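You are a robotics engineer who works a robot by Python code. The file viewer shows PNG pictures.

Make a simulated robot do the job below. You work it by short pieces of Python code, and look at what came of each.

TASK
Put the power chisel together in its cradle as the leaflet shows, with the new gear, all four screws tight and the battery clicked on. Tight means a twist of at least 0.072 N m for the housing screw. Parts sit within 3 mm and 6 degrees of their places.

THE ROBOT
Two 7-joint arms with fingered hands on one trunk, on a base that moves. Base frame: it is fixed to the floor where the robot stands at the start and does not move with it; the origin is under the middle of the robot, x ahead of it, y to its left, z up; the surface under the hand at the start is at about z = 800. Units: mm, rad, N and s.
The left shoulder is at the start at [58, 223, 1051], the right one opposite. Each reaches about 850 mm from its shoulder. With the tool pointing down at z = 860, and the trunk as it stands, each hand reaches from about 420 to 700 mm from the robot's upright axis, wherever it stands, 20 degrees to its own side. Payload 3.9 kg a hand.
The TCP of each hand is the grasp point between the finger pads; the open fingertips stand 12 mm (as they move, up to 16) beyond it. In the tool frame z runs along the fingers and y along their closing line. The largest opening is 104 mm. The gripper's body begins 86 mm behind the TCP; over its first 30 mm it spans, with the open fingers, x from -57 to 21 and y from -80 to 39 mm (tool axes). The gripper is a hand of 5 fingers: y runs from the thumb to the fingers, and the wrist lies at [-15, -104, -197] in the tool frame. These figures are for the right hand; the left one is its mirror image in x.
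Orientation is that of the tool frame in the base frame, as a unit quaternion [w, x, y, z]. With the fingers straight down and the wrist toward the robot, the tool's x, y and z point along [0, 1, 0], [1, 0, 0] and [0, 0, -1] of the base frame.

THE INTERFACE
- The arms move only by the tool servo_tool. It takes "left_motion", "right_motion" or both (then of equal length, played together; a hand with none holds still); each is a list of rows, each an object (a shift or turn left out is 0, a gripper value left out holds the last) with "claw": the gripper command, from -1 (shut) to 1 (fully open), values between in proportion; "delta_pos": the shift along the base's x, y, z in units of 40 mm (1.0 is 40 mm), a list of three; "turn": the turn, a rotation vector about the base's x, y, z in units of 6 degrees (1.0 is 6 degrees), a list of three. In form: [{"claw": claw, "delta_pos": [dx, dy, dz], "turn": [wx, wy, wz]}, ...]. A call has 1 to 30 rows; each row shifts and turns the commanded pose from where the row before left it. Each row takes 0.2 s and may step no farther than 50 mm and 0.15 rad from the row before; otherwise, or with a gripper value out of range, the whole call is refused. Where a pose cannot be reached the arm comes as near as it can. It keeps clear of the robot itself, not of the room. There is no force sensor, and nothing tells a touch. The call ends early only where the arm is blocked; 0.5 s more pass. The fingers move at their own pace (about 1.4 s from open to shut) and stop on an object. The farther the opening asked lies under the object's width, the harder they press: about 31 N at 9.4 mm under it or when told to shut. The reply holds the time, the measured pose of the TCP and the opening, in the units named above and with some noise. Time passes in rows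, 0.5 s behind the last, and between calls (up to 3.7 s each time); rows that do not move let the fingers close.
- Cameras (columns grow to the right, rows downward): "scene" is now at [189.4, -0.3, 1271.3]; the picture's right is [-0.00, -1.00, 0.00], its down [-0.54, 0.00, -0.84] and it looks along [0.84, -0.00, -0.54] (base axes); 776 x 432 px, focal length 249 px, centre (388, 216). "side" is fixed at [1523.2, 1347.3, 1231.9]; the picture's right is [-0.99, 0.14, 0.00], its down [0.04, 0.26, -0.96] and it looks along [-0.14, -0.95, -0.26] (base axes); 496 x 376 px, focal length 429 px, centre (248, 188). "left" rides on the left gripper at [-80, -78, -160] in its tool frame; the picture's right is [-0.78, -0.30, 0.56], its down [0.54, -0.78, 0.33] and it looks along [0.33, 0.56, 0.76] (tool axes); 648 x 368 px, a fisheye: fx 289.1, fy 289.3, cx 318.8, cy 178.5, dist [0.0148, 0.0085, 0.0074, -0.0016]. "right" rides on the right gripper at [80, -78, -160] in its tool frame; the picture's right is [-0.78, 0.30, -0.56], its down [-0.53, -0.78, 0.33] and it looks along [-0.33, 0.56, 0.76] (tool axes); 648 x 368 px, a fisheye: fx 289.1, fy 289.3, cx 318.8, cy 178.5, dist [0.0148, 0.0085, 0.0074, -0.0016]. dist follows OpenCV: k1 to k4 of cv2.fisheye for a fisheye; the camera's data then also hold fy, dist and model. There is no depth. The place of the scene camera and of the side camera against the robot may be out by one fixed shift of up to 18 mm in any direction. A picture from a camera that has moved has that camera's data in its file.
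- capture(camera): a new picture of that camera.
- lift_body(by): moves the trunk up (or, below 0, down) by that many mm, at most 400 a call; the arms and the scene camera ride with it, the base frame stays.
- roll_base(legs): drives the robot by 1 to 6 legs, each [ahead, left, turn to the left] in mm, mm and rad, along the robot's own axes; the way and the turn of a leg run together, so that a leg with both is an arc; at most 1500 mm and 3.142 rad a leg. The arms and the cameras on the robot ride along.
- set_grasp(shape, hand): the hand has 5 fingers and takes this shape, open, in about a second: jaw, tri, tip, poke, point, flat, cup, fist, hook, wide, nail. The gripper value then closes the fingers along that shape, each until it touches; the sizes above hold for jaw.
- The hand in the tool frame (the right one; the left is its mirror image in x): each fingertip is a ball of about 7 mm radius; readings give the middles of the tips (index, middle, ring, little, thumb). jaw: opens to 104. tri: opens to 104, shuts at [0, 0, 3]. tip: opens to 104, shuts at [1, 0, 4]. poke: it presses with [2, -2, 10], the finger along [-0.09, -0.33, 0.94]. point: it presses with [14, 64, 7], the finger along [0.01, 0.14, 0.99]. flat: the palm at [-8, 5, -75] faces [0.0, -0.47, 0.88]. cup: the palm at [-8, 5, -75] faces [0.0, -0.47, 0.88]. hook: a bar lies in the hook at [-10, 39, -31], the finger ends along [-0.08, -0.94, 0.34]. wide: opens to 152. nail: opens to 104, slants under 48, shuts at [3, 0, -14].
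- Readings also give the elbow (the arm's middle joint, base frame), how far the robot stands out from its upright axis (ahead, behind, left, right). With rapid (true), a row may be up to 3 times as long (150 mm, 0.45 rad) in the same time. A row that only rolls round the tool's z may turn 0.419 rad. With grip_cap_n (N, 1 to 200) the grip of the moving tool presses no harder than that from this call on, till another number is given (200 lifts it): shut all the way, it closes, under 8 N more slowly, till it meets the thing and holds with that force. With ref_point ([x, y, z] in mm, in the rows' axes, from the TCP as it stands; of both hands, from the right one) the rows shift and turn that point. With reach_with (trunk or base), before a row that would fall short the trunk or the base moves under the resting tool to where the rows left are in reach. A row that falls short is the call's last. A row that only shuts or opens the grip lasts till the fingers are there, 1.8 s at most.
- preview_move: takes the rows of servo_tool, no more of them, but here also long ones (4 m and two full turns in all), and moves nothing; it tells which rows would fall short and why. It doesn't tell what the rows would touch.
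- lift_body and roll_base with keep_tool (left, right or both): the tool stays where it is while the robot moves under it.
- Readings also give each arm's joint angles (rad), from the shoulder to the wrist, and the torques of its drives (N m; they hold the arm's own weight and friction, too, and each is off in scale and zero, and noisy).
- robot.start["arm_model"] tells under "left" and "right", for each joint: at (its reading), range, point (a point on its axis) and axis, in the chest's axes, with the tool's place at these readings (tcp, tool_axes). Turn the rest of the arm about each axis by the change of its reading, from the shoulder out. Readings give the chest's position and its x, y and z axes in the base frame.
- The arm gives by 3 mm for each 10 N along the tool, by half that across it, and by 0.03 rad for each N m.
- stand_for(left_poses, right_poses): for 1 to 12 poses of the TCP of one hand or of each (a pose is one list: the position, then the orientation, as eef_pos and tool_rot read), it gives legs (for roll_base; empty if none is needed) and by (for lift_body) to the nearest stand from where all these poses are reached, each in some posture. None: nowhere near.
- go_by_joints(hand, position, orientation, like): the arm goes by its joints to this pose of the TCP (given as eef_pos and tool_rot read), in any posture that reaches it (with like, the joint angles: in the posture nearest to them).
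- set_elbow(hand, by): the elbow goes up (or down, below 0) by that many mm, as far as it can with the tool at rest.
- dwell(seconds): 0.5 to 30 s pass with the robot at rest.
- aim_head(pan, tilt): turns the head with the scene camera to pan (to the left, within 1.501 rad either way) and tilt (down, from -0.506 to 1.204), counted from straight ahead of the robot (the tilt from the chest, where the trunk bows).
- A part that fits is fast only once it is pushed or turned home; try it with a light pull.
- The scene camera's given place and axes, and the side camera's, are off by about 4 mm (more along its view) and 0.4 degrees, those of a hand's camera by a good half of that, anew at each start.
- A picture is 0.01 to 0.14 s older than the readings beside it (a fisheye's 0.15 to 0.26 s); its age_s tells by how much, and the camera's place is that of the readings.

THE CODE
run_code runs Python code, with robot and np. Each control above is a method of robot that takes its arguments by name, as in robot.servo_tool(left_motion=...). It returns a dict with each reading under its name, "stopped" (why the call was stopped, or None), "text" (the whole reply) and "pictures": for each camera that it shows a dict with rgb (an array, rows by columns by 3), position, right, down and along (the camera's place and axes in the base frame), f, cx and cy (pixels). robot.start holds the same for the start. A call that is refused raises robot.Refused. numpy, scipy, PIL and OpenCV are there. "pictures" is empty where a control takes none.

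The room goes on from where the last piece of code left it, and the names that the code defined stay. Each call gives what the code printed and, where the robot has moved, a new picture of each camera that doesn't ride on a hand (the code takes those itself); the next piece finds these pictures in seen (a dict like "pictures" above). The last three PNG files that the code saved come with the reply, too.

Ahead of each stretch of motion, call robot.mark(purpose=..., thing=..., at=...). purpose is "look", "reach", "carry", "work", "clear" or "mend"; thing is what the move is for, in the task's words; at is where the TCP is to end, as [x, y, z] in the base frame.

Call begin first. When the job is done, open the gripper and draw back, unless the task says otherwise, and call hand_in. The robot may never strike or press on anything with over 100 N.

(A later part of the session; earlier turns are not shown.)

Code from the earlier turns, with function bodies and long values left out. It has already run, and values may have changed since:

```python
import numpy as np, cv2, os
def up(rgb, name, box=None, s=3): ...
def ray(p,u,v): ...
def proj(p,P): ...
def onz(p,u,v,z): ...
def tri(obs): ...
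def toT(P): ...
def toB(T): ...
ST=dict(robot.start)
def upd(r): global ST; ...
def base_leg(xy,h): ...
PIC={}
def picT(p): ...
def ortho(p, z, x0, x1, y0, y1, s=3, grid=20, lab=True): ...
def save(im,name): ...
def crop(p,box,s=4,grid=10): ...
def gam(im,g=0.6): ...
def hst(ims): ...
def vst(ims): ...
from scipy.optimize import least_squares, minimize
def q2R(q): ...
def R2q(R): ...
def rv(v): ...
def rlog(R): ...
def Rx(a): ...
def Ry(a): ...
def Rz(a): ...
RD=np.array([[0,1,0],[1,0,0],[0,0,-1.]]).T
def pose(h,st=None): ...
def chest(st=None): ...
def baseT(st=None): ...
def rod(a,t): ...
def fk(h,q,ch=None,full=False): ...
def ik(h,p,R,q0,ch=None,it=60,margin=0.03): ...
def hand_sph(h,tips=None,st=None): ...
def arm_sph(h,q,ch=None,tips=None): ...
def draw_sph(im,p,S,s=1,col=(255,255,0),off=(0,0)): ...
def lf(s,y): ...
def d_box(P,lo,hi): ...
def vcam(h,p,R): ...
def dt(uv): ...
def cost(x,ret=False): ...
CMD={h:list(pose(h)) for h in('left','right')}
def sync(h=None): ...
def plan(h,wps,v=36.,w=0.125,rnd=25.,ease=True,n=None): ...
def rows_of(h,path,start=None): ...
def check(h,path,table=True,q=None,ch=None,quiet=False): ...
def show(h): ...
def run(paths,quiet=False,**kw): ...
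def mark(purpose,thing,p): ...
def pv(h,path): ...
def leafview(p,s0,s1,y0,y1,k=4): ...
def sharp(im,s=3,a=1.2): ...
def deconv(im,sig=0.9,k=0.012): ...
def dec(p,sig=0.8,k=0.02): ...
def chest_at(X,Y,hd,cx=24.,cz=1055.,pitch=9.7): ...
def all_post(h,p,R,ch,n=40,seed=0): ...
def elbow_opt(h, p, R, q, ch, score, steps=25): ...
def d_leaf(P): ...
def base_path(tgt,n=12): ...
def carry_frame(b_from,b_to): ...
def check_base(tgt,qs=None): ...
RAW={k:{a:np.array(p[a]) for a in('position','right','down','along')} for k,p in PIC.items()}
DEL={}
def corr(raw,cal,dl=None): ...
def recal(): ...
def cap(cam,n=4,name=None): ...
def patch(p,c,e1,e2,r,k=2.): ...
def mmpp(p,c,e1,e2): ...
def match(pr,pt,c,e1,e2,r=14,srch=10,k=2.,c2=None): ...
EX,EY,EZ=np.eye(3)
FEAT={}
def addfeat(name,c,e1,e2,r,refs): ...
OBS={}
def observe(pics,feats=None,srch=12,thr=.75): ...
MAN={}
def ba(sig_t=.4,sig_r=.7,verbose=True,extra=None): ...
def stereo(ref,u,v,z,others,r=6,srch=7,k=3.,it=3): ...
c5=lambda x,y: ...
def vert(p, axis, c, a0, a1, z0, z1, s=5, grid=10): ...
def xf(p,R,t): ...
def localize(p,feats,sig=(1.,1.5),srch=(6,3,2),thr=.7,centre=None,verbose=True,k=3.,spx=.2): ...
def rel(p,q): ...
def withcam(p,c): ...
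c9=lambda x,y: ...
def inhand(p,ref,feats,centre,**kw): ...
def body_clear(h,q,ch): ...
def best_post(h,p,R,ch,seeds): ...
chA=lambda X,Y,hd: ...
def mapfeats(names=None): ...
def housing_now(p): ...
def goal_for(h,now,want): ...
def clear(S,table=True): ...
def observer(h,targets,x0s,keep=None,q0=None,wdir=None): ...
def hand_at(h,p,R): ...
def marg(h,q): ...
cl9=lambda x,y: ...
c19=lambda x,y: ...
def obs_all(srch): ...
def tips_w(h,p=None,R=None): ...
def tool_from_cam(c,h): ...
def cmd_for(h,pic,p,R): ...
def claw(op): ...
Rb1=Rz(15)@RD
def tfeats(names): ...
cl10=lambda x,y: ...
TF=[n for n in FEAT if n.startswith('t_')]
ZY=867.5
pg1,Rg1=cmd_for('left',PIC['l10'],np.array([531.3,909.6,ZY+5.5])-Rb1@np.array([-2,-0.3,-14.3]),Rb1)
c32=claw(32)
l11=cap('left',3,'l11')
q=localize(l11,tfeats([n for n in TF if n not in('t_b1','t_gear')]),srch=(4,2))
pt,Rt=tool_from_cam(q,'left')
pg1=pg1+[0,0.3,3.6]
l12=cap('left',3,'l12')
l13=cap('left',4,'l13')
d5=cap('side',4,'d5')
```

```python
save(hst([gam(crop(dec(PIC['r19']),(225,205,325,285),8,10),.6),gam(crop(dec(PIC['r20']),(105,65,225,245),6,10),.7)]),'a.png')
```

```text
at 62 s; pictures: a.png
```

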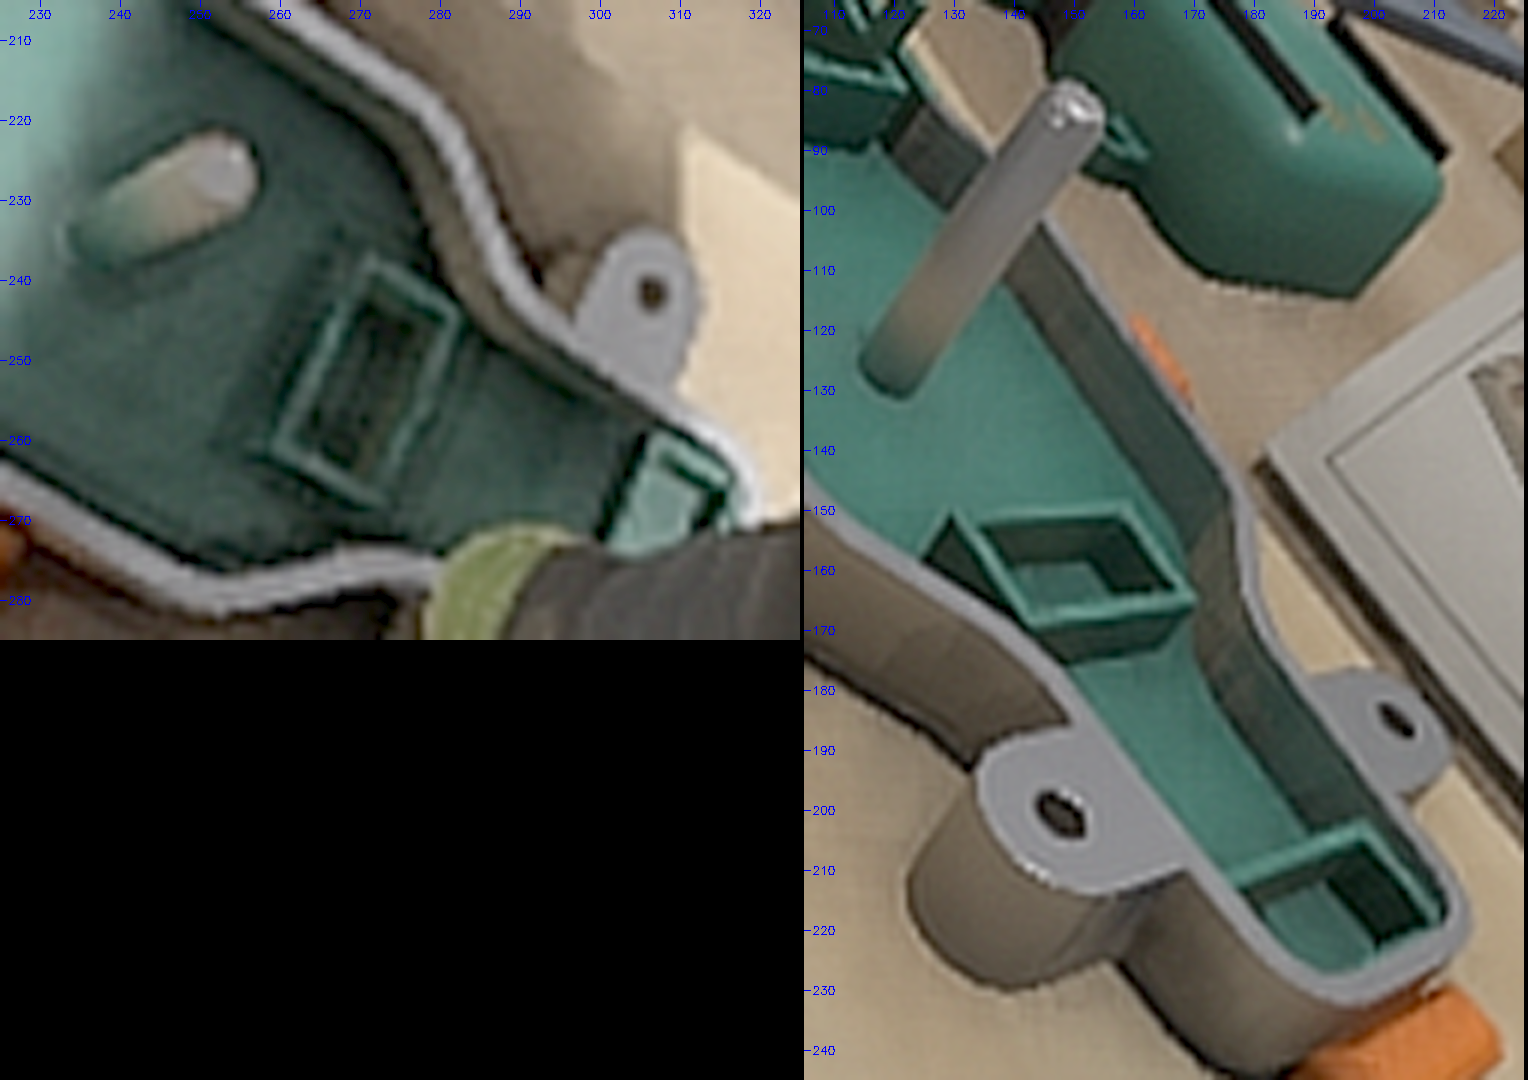

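```python
a19=lambda x,y:np.array([225+x/8,205+y/8]); a20=lambda x,y:np.array([105+(x-804)/6,65+y/6])
def manual(name,obs):
    X,res=tri([(PIC[k],*uv) for k,uv in obs.items()])
    k0=list(obs)[0]; FEAT[name]=dict(P=X,e1=EY,e2=EX,r=6,ref=k0,uv=np.array(obs[k0]),man=True)
    for k,uv in obs.items(): MAN[(k,name)]=np.array(uv,float)
for n in('h_h4','crsa','h_bu1'):
    FEAT.pop(n,None)
    for k in [k for k in OBS if k[1]==n]: OBS.pop(k)
manual('m_h4',{'r19':a19(651,293),'r20':a20(1397,720)})
manual('m_top',{'r19':a19(222,167),'r20':a20(1076,105)})
manual('m_foot',{'r19':a19(97,238),'r20':a20(889,375)})
for n,(u,v) in dict(fr=((372,262),(1128,508)),ff=((455,312),(1187,600)),nf=((372,495),(1030,622)),nr=((277,452),(957,517)),p2=((657,440),(1360,830))).items(): manual('m_'+n,{'r19':a19(*u),'r20':a20(*v)})
manual('m_sa',{'r19':(330,243.5),'r20':(237,229.5)}); manual('m_sb',{'r19':(300,324),'r20':(153.3,287.3),'r17':(20+1217/3,50+920/3)})
manual('m_dw',{'r19':(151.5,216),'r20':(56.5,28.5)})
manual('m_h1',{'r20':a20(1060,815),'r17':(20+1193/3,50+830/3)})
ba(sig_t=.8,sig_r=1.2,verbose=1)
for n in FEAT:
    if n[:2] in('m_','h_'): print(n,FEAT[n]['P'],[(k[0],(proj(PIC[k[0]],FEAT[n]['P'])-MAN[k]).round(1).tolist()) for k in MAN if k[1]==n])
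print(DEL['r19'],DEL['r20'])
Rp=Rz(-45)@RD; post=FEAT['m_top']['P']
bt=np.array([-2.5,-1.3,-4.1])   # the bearing's underside in the tool frame
php=post+[0,0,8]-Rp@bt
path=plan('left',[([480,885,965],Rz(8)@RD,-1),([170,610,965],Rz(-42)@RD,-1),(php,Rp,-1,18)],v=36); path+=[path[-1]]*2
q=check('left',path)
def hands_gap(path,h='left'):
    o='right' if h=='left' else 'left'; B=arm_sph(o,ST[o+'_joint angles']); q=np.array(ST[h+'_joint angles']); g=999
    for p,R,c in path:
        q,_,_=ik(h,p,R,q); A=arm_sph(h,q,tips=ST[h+'_fingertips']); g=min(g,(np.linalg.norm(A[:,None,:3]-B[None,:,:3],axis=2)-A[:,None,3]-B[None,:,3]).min())
    return round(g)
print(hands_gap(path))
```

```text
left [-0.1  1.   2.4 -0.9  1.3 -2.4  0.  -0.  -0. ] sd [0.8 0.7 0.9 1.  0.9 1. ]
right [-0.5  2.1 -0.4  2.1  2.4  3.6 -0.  -0.   0. ] sd [0.7 0.7 0.8 1.1 0.9 0.9]
scene [ -0.3  -0.9   3.   -1.8   4.1  -1.5  -0.8   3.9 -10.6] sd [1.4 1.  1.2 1.3 0.9 0.9]
side [0. 0. 0. 0. 0. 0. 0. 0. 0.] sd [4. 4. 8. 8. 8. 8.]
h_h2 [ 83.7 693.3 889.2] []
h_h3 [147.  693.3 889.6] []
h_cap [105.3 738.9 885.6] []
h_fil [113.9 703.5 885. ] []
h_term [110.1 768.4 882.3] []
h_rim1 [ 88.6 597.2 891. ] []
h_rim2 [140.6 596.5 891. ] []
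m_h4 [143.4 496.5 891.2] [('r19', [0.1, -0.0]), ('r20', [-0.1, -0.0])]
m_top [115.8 558.4 918.5] [('r19', [-0.7, 0.3]), ('r20', [0.3, 0.1])]
m_foot [115.4 558.1 881.5] [('r19', [0.4, -0.2]), ('r20', [-0.2, -0.0])]
m_fr [127.8 530.2 889.5] [('r19', [-0.1, 0.0]), ('r20', [0.1, 0.0])]
m_ff [128.4 518.  888.4] [('r19', [-0.2, 0.1]), ('r20', [0.1, 0.0])]
m_nf [103.8 517.8 888.3] [('r19', [-0.2, 0.1]), ('r20', [0.1, 0.0])]
m_nr [102.3 530.4 889.1] [('r19', [-0.1, 0.0]), ('r20', [0.1, 0.0])]
m_p2 [128.1 487.  888.4] [('r19', [-0.1, 0.0]), ('r20', [0.0, 0.0])]
m_sa [163.5 462.1 877.7] [('r19', [0.9, -0.1]), ('r20', [-0.2, -0.0])]
m_sb [ 69.7 461.5 877.4] [('r19', [0.5, 0.1]), ('r20', [-0.1, -0.0]), ('r17', [-0.0, -0.1])]
m_dw [ 81.9 629.1 900.5] [('r19', [0.2, -0.1]), ('r20', [-0.2, -0.1])]
m_h1 [ 88.5 496.3 890.8] [('r20', [0.0, -0.0]), ('r17', [-0.0, 0.0])]
[-0.1 -0.5  0.1 -1.2 -1.4  0.1] [-0.4 -0.3  1.1  0.2 -0.2 -0.3]
left 23 rows; ik err 0.0 q [ 72.  14. -86. 101.  36. -84.  77.] {'cradle': (37.0, 0, 20), 'table': (48.0, 0, 0)}
61
at 62 s; pictures: none, as the robot has not moved
```

```python
mark('carry','bearing',php)
r=run({'left':path}); show('right')
print(ST['left_fingertips'])
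l14=cap('left',6,'l14'); r21=cap('right',6,'r21')
save(vst([crop(l14,(0,0,648,368),2,0),hst([gam(crop(dec(l14,1.),(280,180,360,270),8,10),.7),gam(crop(dec(r21),(110,20,210,110),8,10),.7)])]),'a.png')
```

```text
left at [118.1 558.1 924.5] rot [  0.    0.  -44.7] err [-0.3 -1.2  2.1] [0.0, 0.0, 0.31] open 15.0 q [ 73.  14. -86. 101.  36. -85.  78.] elbow [ 197.  911. 1114.] t 67.3
right at [163.1 426.2 920. ] rot [ -1.  -39.9  25.1] err [-1.9 -1.8 -2. ] [-0.04, 0.06, 0.14] open 4.8 q [  91.   43. -129.   83. -123.  -29. -160.] elbow [-265.  359. 1197.] t 67.3
[[-3.1, 13.5, -14.6], [9.4, -2.8, -56.8], [24.8, -5.2, -63.6], [37.2, -6.1, -69.3], [-2.3, -16.1, -15.0]]
at 67 s; pictures: scene, side, a.png
```

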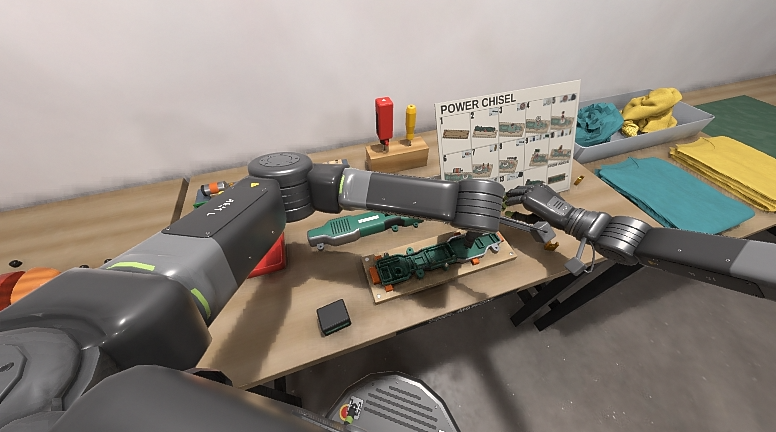

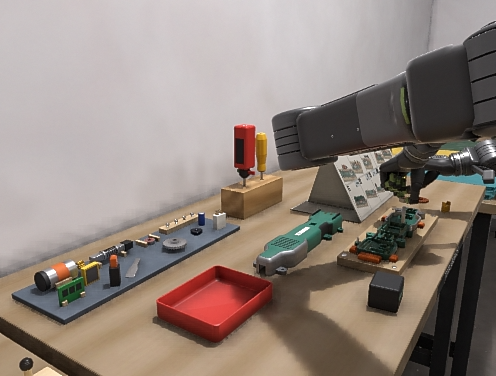

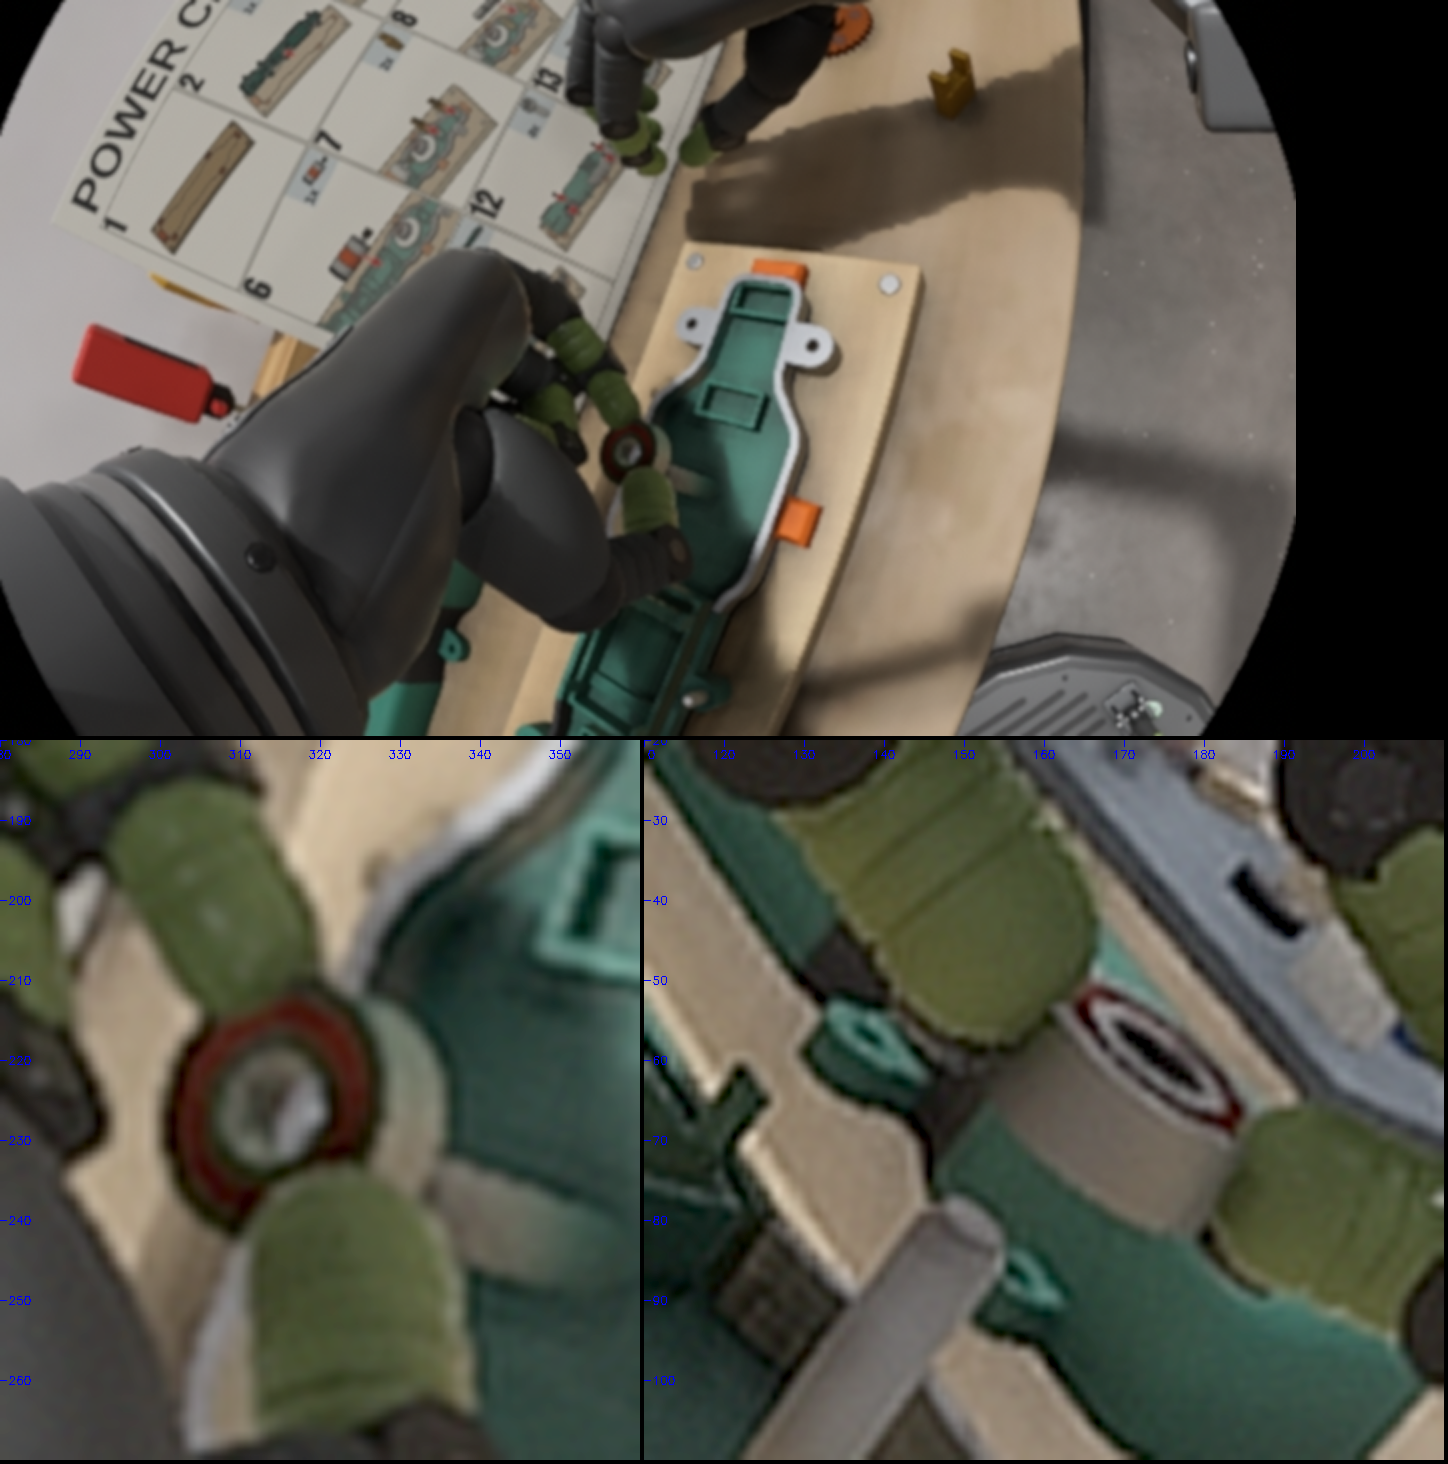

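```python
from scipy.ndimage import map_coordinates
def addman(k,d):
    for n,uv in d.items(): MAN[(k,n)]=np.array(uv,float)
def snap(k,names,refs,r=5,srch=3):
    # find the map's hand-set points in picture k by matching flat patches of a reference picture
    for n in names:
        P=FEAT[n]['P']
        for ref in refs:
            if (ref,n) not in MAN: continue
            c=onz(PIC[ref],*MAN[(ref,n)],P[2]); m=match(PIC[ref],PIC[k],c,EY,EX,r,srch,3.)
            if m and m[1]>.75: MAN[(k,n)]=proj(PIC[k],m[0]); break
LFN=[n for n in FEAT if n[:2] in('lf','t1','t2')]
observe(['l14'],LFN,srch=4,thr=.8)
snap('l14',['m_h4','m_h1','m_fr','m_ff','m_nf','m_nr','m_p2'],['r19','r17','r20'],srch=4)
addman('l14',{'m_sa':(696/2,261/2),'m_sb':(889/2,284/2),'m_dw':(688/2,700/2)})
ba(sig_t=.8,sig_r=1.2,verbose=0)
print(DEL['l14'],[(k[1],(proj(PIC['l14'],FEAT[k[1]]['P'])-MAN[k]).round(1).tolist()) for k in MAN if k[0]=='l14'],[k[1] for k in OBS if k[0]=='l14'])
def facing(ref,pts,r=7):
    p=PIC[ref]; out=[]
    for P in pts:
        d=P-p['position']; d/=np.linalg.norm(d); e1=np.cross(p['down'],d); e1/=np.linalg.norm(e1); out.append((p,np.array(P),e1,np.cross(d,e1),r))
    return out
OF=lambda ref:facing(ref,[FEAT[n]['P'] for n in('m_h4','m_h1','m_fr','m_ff','m_nf','m_nr','m_p2','m_sa','m_sb','m_dw')]+[np.array([75,558,883.]),np.array([115,465,883.]),np.array([58,451,872.])],6)+mapfeats(['lf','t1','t2'])
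def reloc(k,feats,**kw):
    q=localize(PIC[k],feats,**kw); PIC[k].update({a:q[a] for a in('position','right','down','along')}); RAW.pop(k,None); return PIC[k]
reloc('r21',OF('r20'),srch=(4,2),sig=(1.5,2),spx=.1); print(PIC['r21']['position']-PIC['r20']['position'])
def circ(r,z,n=48,a0=0,a1=360): 
    t=np.radians(np.linspace(a0,a1,n)); return np.c_[r*np.cos(t),r*np.sin(t),np.full(n,z)]
def seg(a,b,n=12): return np.linspace(np.array(a,float),np.array(b,float),n)
def poly(pts,z=None,step=1.5,closed=True):
    pts=[np.array(list(p)+([z] if z is not None else []),float) for p in pts]; pts=pts+[pts[0]] if closed else pts
    return [seg(a,b,max(3,int(np.linalg.norm(b-a)/step))) for a,b in zip(pts[:-1],pts[1:])]
def pl_dist(uv,C):
    a,b=C[:-1],C[1:]; d=b-a; t=np.clip(((uv[:,None]-a)*d).sum(-1)/np.maximum((d*d).sum(-1),1e-12),0,1); v=uv[:,None]-(a+t[...,None]*d); n=np.linalg.norm(v,axis=-1); j=n.argmin(1); i=np.arange(len(uv))
    return n[i,j]*np.sign(d[j,0]*v[i,j,1]-d[j,1]*v[i,j,0])
def fitclicks(model,clicks,p0,R0,extra=(),sig=(5,5,5,100,100,100),esig=None,spx=.25):
    """model(e)-> dict of curves in the thing's frame; clicks: (picture, curve, pixel list)"""
    e0=np.array(extra,float); es=np.array(esig if esig is not None else np.ones(len(e0)),float)
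    def f(x,raw=False):
        M=model(e0+x[6:]); R=rv(x[3:6]/1000)@R0; out=[]
        for pic,c,uv in clicks:
            uv=np.atleast_2d(np.array(uv,float)); C=proj(pic,p0+x[:3]+np.atleast_2d(M[c])@R.T)
            out.append(pl_dist(uv,C) if len(C)>1 else (uv-C).ravel())
        if raw: return out
        return np.r_[np.concatenate(out)/spx,x[:6]/np.array(sig),x[6:]/es]
    o=least_squares(f,np.zeros(6+len(e0)),loss='soft_l1',f_scale=1.5); x=o.x; sd=np.sqrt(np.diag(np.linalg.inv(o.jac.T@o.jac)))
    print('fit',(p0+x[:3]).round(2).tolist(),'turn',np.degrees(x[3:6]/1000),'extra',(e0+x[6:]).round(2).tolist(),'sd',sd[:3].round(2).tolist(),np.degrees(sd[3:6]/1000),'rms',[round(float(np.sqrt(np.mean(r**2))),2) for r in f(x,True)])
    return p0+x[:3],rv(x[3:6]/1000)@R0,e0+x[6:]
def overlay(pic,box,s,curves,g=.7,sig=None,grid=10,col=(255,255,0)):
    im=gam(crop(dec(pic,sig or (1. if pic['cam']=='left' else .8)) if pic['cam'] in('left','right') else pic,box,s,grid),g)
    for C in curves:
        uv=(proj(pic,np.atleast_2d(C))-[max(int(box[0]),0),max(int(box[1]),0)])*s
        for u in uv:
            if 0<=u[0]<im.shape[1] and 0<=u[1]<im.shape[0]: cv2.circle(im,(int(u[0]),int(u[1])),1,col,-1)
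    return im
def around(pic,P,w,h=None):
    u,v=proj(pic,np.array(P,float)); h=h or w; return (max(int(u-w),0),max(int(v-h),0),int(u+w),int(v+h))
bear=lambda e:dict(top=circ(e[0],e[1]),bot=circ(e[0],0),ro=circ(e[2],e[1]),ri=circ(e[3],e[1]),bore=circ(e[4],e[1]))
A=lambda pts:[(280+x/8,180+(y-740)/8) for x,y in pts]; B=lambda pts:[(110+(x-644)/8,20+(y-740)/8) for x,y in pts]
l14,r21=PIC['l14'],PIC['r21']
cl=[(l14,'ro',A([(177,1120),(195,1050),(310,997),(362,1040),(368,1100),(235,1212),(190,1180)])),(l14,'ri',A([(205,1115),(245,1040),(290,1033),(338,1090),(300,1160),(240,1177)])),
    (l14,'bot',A([(400,1010),(440,1070),(447,1130),(430,1180)])),(l14,'top',A([(163,1120),(180,1045),(380,1080),(200,1218)])),
    (r21,'bot',B([(1000,1110),(1050,1165),(1110,1210),(1165,1232)])),(r21,'ri',B([(1100,1008),(1160,1018),(1210,1065),(1222,1110),(1170,1100),(1115,1055)])),(r21,'ro',B([(1080,990),(1245,1130)])),(r21,'top',B([(1075,1035),(1130,1090),(1195,1130)]))]
pb,Rb_,eb=fitclicks(bear,cl,post+[0,0,9],np.eye(3),[11,7,9.4,6.4,4],esig=[.3,1.5,.5,.5,.1],sig=(5,5,5,200,200,1))
post=FEAT['m_top']['P']; print(post,FEAT['m_foot']['P'])
cv=[pb+c@Rb_.T for c in bear(eb).values()]+[post+circ(3.6,z,20) for z in(0,-37)]
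save(hst([overlay(l14,(290,195,365,260),9,cv),overlay(r21,(110,35,200,135),7,cv)]),'a.png')
```

```text
[-0.9 -1.2  0.2 -0.9 -1.   0.3] [('m_h1', [-0.1, 0.0]), ('m_sa', [-0.2, 0.1]), ('m_sb', [0.1, 0.1]), ('m_dw', [0.4, -0.2])] ['lfn00', 'lfp00', 'lfn01', 'lfn10', 'lfp10', 'lfn11', 'lfp11', 'lfn12', 'lfp12', 't1', 't2']
localize 26 of 44 med 0.1 max 1.03 shift [ 0.1 -1.2  0.5] mrad [0.5 1.4 0.3]
[-0.7 -1.3 -0.5]
fit [116.4, 554.5, 930.74] turn [-0.8 -0.4 -0. ] extra [10.87, 7.86, 9.04, 6.2, 4.0] sd [0.11, 0.1, 0.14] [0.8 0.7 0.1] rms [0.29, 0.5, 0.54, 0.6, 0.28, 1.09, 0.74, 0.22]
[116.3 558.4 918.8] [115.9 558.1 881.8]
at 67 s; pictures: a.png
```

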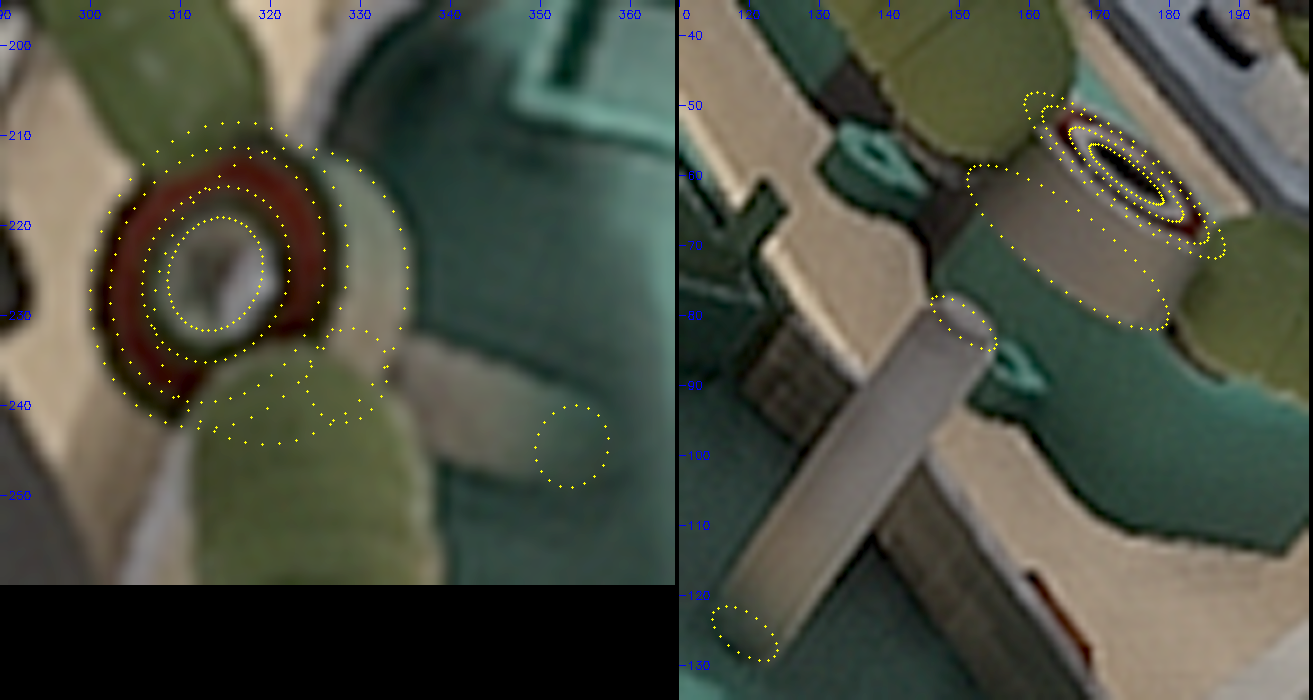

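```python
def sil(pic,c,ax,r,l0,l1,side):
    ax=np.array(ax,float); v=np.array(c)-pic['position']; v=v-ax*(v@ax); d=np.linalg.norm(v); v/=d; n=np.cross(ax,v)*side
    o=-v*r*r/d+n*r*np.sqrt(1-r*r/d/d); return seg(c+o+ax*l0,c+o+ax*l1,8)
def fitaxis(obs,c0,r0,ax=EZ,l=(-45,10)):
    e1=np.cross(ax,[.3,.5,.1]); e1/=np.linalg.norm(e1); e2=np.cross(ax,e1)
    def f(x):
        out=[]
        for pic,uv in obs:
            uv=np.array(uv,float); ds=np.array([pl_dist(uv,proj(pic,sil(pic,c0+e1*x[0]+e2*x[1],ax,x[2],*l,s))) for s in(1,-1)])
            out.append(ds[np.abs(ds).argmin(0),np.arange(len(uv))])
        return np.concatenate(out)
    o=least_squares(f,[0,0,r0]); c=c0+e1*o.x[0]+e2*o.x[1]; print('axis',c.round(2).tolist(),'r',o.x[2].round(2),o.fun); return c
pa=fitaxis([(l14,[(290+x/9,195+y/9) for x,y in[(410,337),(500,365),(390,445),(520,482)]]),(r21,[(110+(x-679)/7,35+y/7) for x,y in[(920,305),(730,580),(995,360),(790,630)]])],post,3.7)
post=np.r_[pa[:2],918.6]
d=post+[0,0,2.0]-pb; print(d)
pn=CMD['left'][0]+d
mark('carry','bearing',pn)
r=run({'left':[(pn+[0,0,4],Rp,-1)]+[(pn,Rp,-1)]*3})
def look2(kl,kr,refl,refr='r20'):
    cap('left',5,kl); cap('right',5,kr)
    reloc(kr,OF(refr),srch=(4,2),sig=(1.5,2),spx=.1); reloc(kl,LFt(refl),srch=(4,2),sig=(1.5,2),spx=.1); return PIC[kl],PIC[kr]
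LFt=lambda ref:[(PIC[ref],FEAT[n]['P'],EY,EX,7) for n in('m_h4','m_h1','m_fr','m_ff','m_nf','m_nr','m_p2','m_sa','m_sb','m_dw')]+[(PIC[ref],np.array(P),EY,EX,8) for P in([76,558,884.],[115,465,884.],[58,451,877.],[88,597,891.])]+mapfeats(['lf','t1','t2'])
l15,r22=look2('l15','r22','l14')
R_,t_=rel(l15,l14); pb2=R_@pb+t_; print(pb2-post,np.degrees(rlog(R_)))
cv=[pb2+c@(R_@Rb_).T for c in bear(eb).values()]+[post+circ(3.7,z,20) for z in(0,-37)]
save(hst([overlay(l15,(290,195,365,260),9,cv),overlay(r22,(110,35,200,135),7,cv)]),'a.png')
```

```text
axis [115.87, 558.28, 918.85] r 4.11 [ 0.1  0.5 -0.3 -0.3  0.1  0.4  0.4 -0.9]
[ -0.5   3.8 -10.1]
left at [117.2 561.8 914.4] rot [  0.    0.  -44.8] err [-0.8 -1.3  2.1] [0.0, 0.0, 0.19] open 15.0 q [ 72.  14. -87. 102.  35. -84.  79.] elbow [ 198.  918. 1108.] t 68.2
localize 26 of 44 med 0.11 max 0.94 shift [ 0.3 -1.   0.6] mrad [0.3 1.6 0.3]
localize 25 of 45 med 0.09 max 1.05 shift [1.3 0.2 0.4] mrad [ 1.3 -0.5 -0.1]
[1.6 1.9 1.8] [0.1 0.1 0. ]
at 68 s; pictures: scene, side, a.png
```

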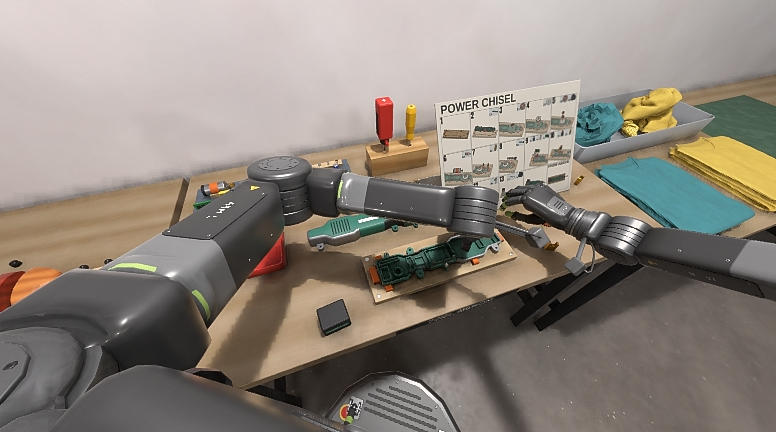

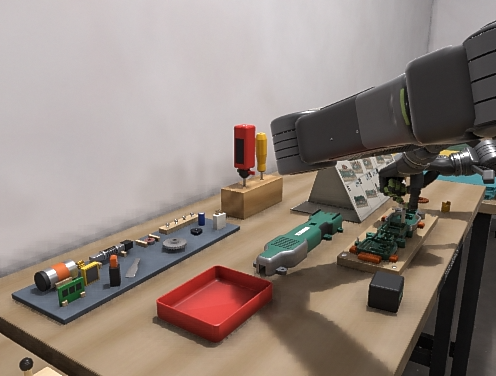

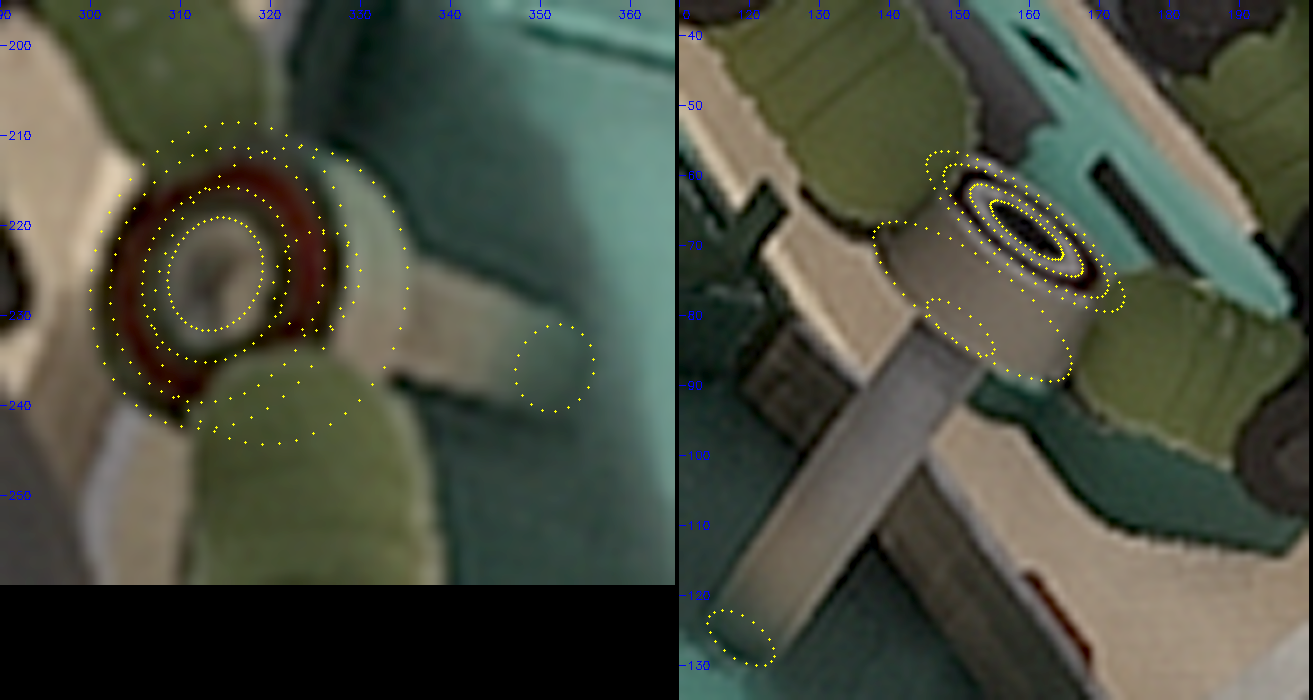

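```python
print(r22['position']-r21['position'], l15['position']-l14['position'], l15['raw']['position']-l14['raw']['position'])
pn=pn+[-1.6,-1.9,0]
mark('carry','bearing',pn)
r=run({'left':[(pn,Rp,-1)]*3})
l16,r23=look2('l16','r23','l14')
R_,t_=rel(l16,l14); pb2=R_@pb+t_; print(pb2-post,np.degrees(rlog(R_)),l16['raw']['position']-l15['raw']['position'])
cv=[pb2+c@(R_@Rb_).T for c in bear(eb).values()]+[post+circ(3.7,z,20) for z in(0,-37)]
save(hst([overlay(l16,(290,195,365,260),7,cv),overlay(r23,(110,35,200,135),5,cv)]),'a.png')
```

```text
[0.1 0.2 0. ] [  1.2   5.5 -10.2] [ -1.1   4.2 -10.4]
left at [116.4 560.1 912.6] rot [  0.    0.  -44.7] err [ 0.1 -1.1  0.3] [0.0, 0.0, 0.31] open 14.9 q [ 72.  14. -87. 102.  35. -84.  79.] elbow [ 197.  911. 1105.] t 68.9
localize 26 of 44 med 0.11 max 1.05 shift [ 0.  -1.1  0.6] mrad [-0.   1.5  0. ]
localize 25 of 45 med 0.13 max 0.6 shift [-0.3  0.7 -0.1] mrad [ 0.8 -0.2 -0.8]
[-0.2 -0.1  1.1] [0.1 0.1 0. ] [-0.1 -2.5 -0.2]
at 69 s; pictures: scene, side, a.png
```

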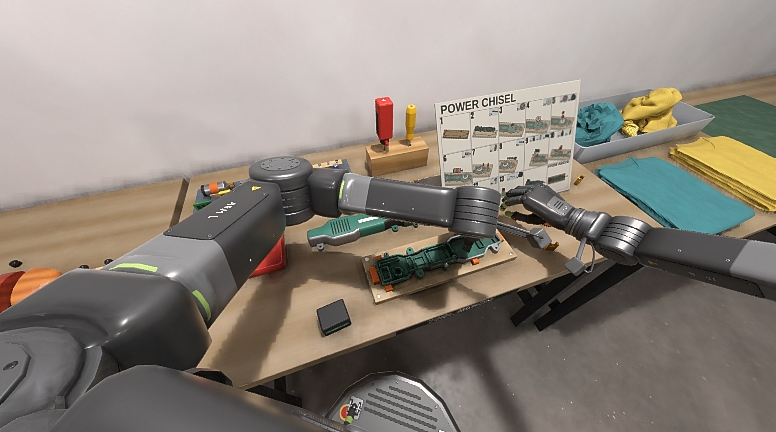

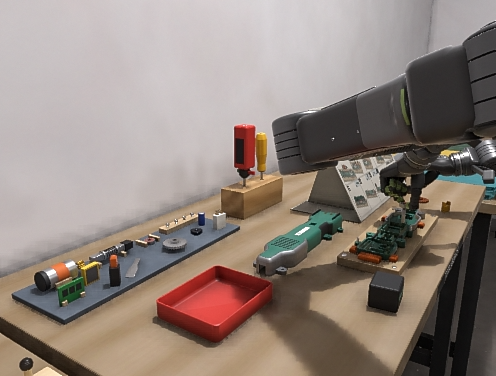

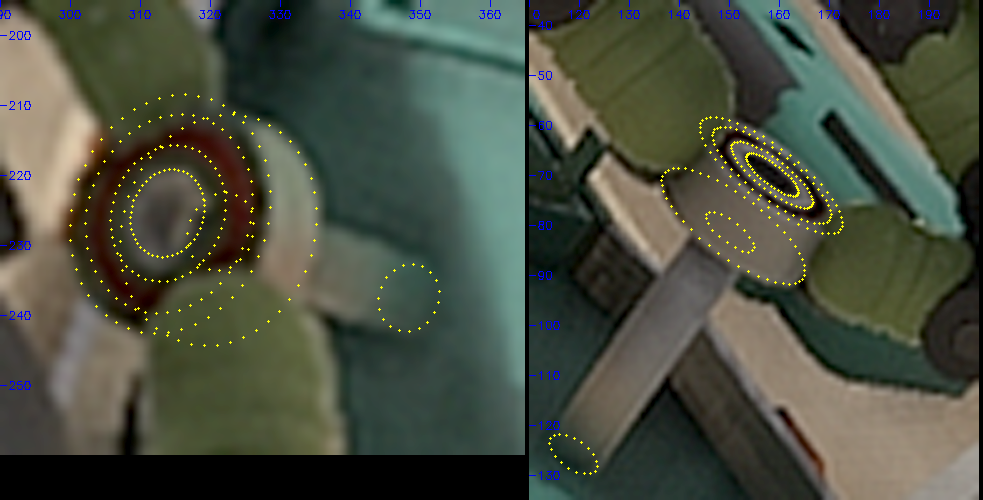

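```python
pn=pn+[0.15,0.1,0]
mark('carry','bearing',pn+[0,0,-28])
r=run({'left':[(pn+[0,0,z],Rp,-1) for z in(-1.5,-3,-5,-5,-5)]})
l17,r24=look2('l17','r24','l14')
R_,t_=rel(l17,l14); pb2=R_@pb+t_; print(pb2-post,np.degrees(rlog(R_)))
cv=[pb2+c@(R_@Rb_).T for c in bear(eb).values()]
save(hst([overlay(l17,(290,195,365,260),7,cv),overlay(r24,(110,35,200,135),5,cv)]),'a.png')
```

```text
left at [116.5 561.1 906.9] rot [  0.    0.  -44.7] err [ 0.  -0.2 -0.4] [0.0, 0.0, 0.31] open 15.0 q [ 71.  14. -87. 101.  34. -84.  79.] elbow [ 198.  912. 1103.] t 70.0
localize 26 of 44 med 0.17 max 1.2 shift [ 0.3 -1.1  0.2] mrad [0.6 0.7 0.4]
localize 25 of 45 med 0.22 max 1.06 shift [-0.1  0.1  0.5] mrad [ 0.1 -1.9  2.9]
[-0.3 -0.1 -4. ] [ 0.  -0.1  0.2]
at 70 s; pictures: scene, side, a.png
```

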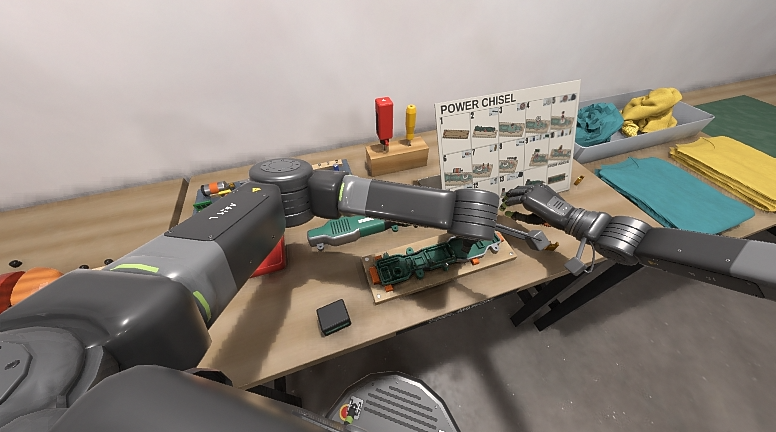

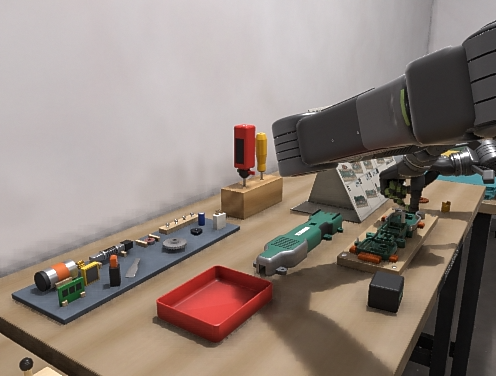

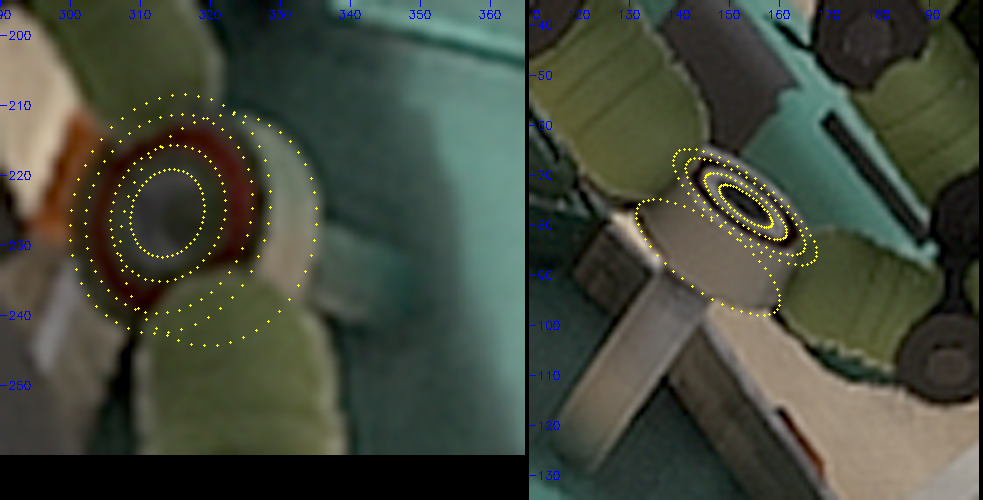

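```python
pn=pn+[0.2,0.1,0]
r=run({'left':[(pn+[0,0,z],Rp,-1) for z in(-9,-14,-19,-23,-25.5)]},quiet=True)
mark('clear','bearing',pn+[0,0,25])
r=run({'left':[(pn+[0,0,-25.5],Rp,claw(33))]})
l18=cap('left',3,'l18'); r25=cap('right',3,'r25')
save(hst([overlay(l18,(280,185,375,270),6,[]),overlay(r25,(90,55,200,155),5,[post+circ(11,z) for z in(-37.3,-29.5)])]),'a.png')
```

```text
left at [116.9 561.2 886.1] rot [  0.2  -0.2 -45. ] err [ 0.2 -0.2 -0.7] [0.07, -0.24, -0.04] open 32.4 q [ 70.  14. -89. 100.  33. -81.  80.] elbow [ 194.  916. 1098.] t 72.8
at 73 s; pictures: scene, side, a.png
```

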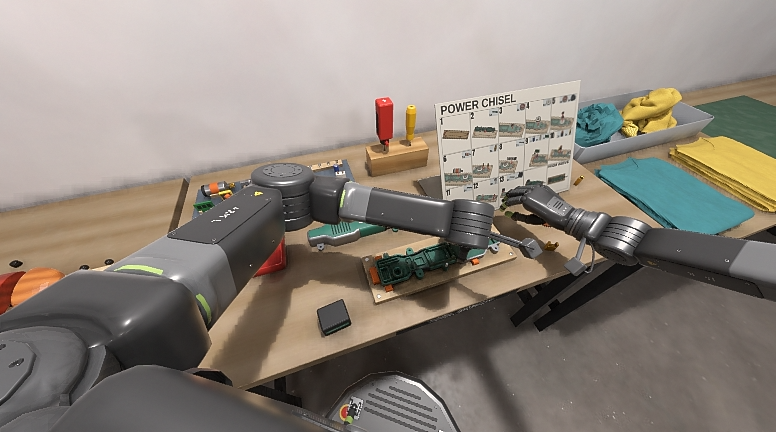

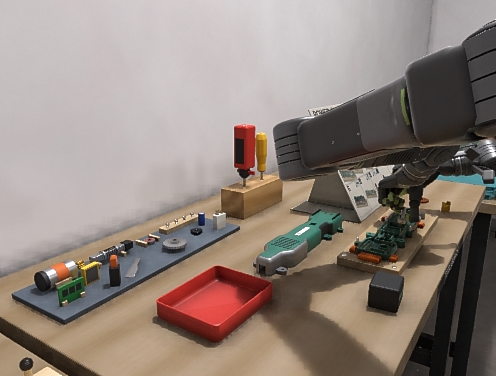

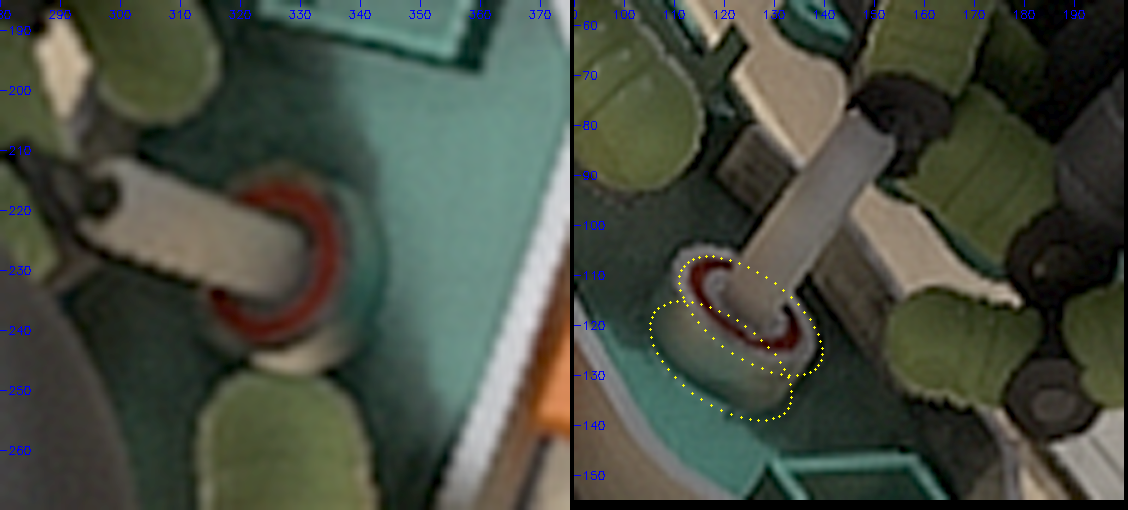

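```python
reloc('r25',OF('r20'),srch=(4,2),sig=(1.5,2),spx=.1)
OFFS={'left':np.array([-0.3,-0.4,1.0]),'right':np.zeros(3)}   # true minus commanded
def goto(h,wps,settle=3,table=True,go=True,purpose=None,thing=None,**kw):
    path=plan(h,wps,**{k:kw.pop(k) for k in('v','w') if k in kw}); path+=[path[-1]]*settle; check(h,path,table); g=hands_gap(path,h)
    if g<40: print('gap between the arms',g)
    if go:
        if purpose: mark(purpose,thing,path[-1][0])
        run({h:path},**kw)
    return path
def trayfeats(skip=()):
    ns=[n for n in TF if n[2:] not in skip and n[2:] not in GONE]
    return tfeats(ns)+[(PIC['l9'],onz(PIC['l9'],*cl9(x,y),z),EY,EX,r) for x,y,z,r in[(752,1165,877,7),(773,1215,877,7),(692,1202,877,7),(711,1253,877,7)]]
GONE={'b1'}
NM=np.array([-2.3,-0.6,-4.1])   # the pinch's middle at the level of the nails' edges, tool frame
gear=np.array([467,938.3,880.2]); Rg=Rz(-15)@RD
ph=gear+[0,0,14]-Rg@NM-OFFS['left']
path=goto('left',[(CMD['left'][0]+[0,0,55],Rp,claw(33),24),([200,660,965],Rz(-38)@RD,claw(30)),(ph+[-25,-20,45],Rg,claw(29)),(ph+[0,0,12],Rg,None,22),(ph,Rg,None,9)],purpose='reach',thing='new gear')
l19=cap('left',5,'l19'); r26=cap('right',4,'r26'); reloc('r26',OF('r20'),srch=(4,2),sig=(1.5,2),spx=.1)
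reloc('l19',trayfeats(['gear']),srch=(5,2)); pt,Rt=tool_from_cam(l19,'left'); print(pt-CMD['left'][0],pt+Rt@NM)
save(hst([overlay(l19,(270,170,400,300),5,[gear+circ(25,0),gear+circ(9.2,5.7),gear+circ(4,5.7,20)]),overlay(r26,(90,65,170,155),7,[post+circ(10.9,z) for z in(-37.3,-29.5)])]),'a.png')
```

```text
localize 27 of 44 med 0.18 max 1.81 shift [ 0.3 -1.   0.4] mrad [0.3 1.  0.3]
left 24 rows; ik err 0.0 q [ 66.  69. -81.  89.  51. -51.  54.] {'cradle': (9.0, 0, 0), 'lid': (55.0, 16, 12), 'table': (35.0, 0, 20)}
left at [469.3 939.6 889.1] rot [  0.1  -0.2 -14.8] err [ 0.8 -1.2 -0. ] [0.04, -0.16, 0.2] open 30.6 q [ 66.  69. -79.  89.  51. -52.  55.] elbow [ 187. 1214. 1158.] t 78.4
localize 27 of 44 med 0.29 max 1.99 shift [ 0.8 -1.8 -0.3] mrad [0.7 1.2 1.9]
localize 7 of 16 med 0.58 max 0.81 shift [-0.8  1.7 -0.1] mrad [ 1.9  0.8 -0.2]
[2.6 0.4 0.4] [469.9 939.1 893.6]
at 78 s; pictures: scene, side, a.png
```

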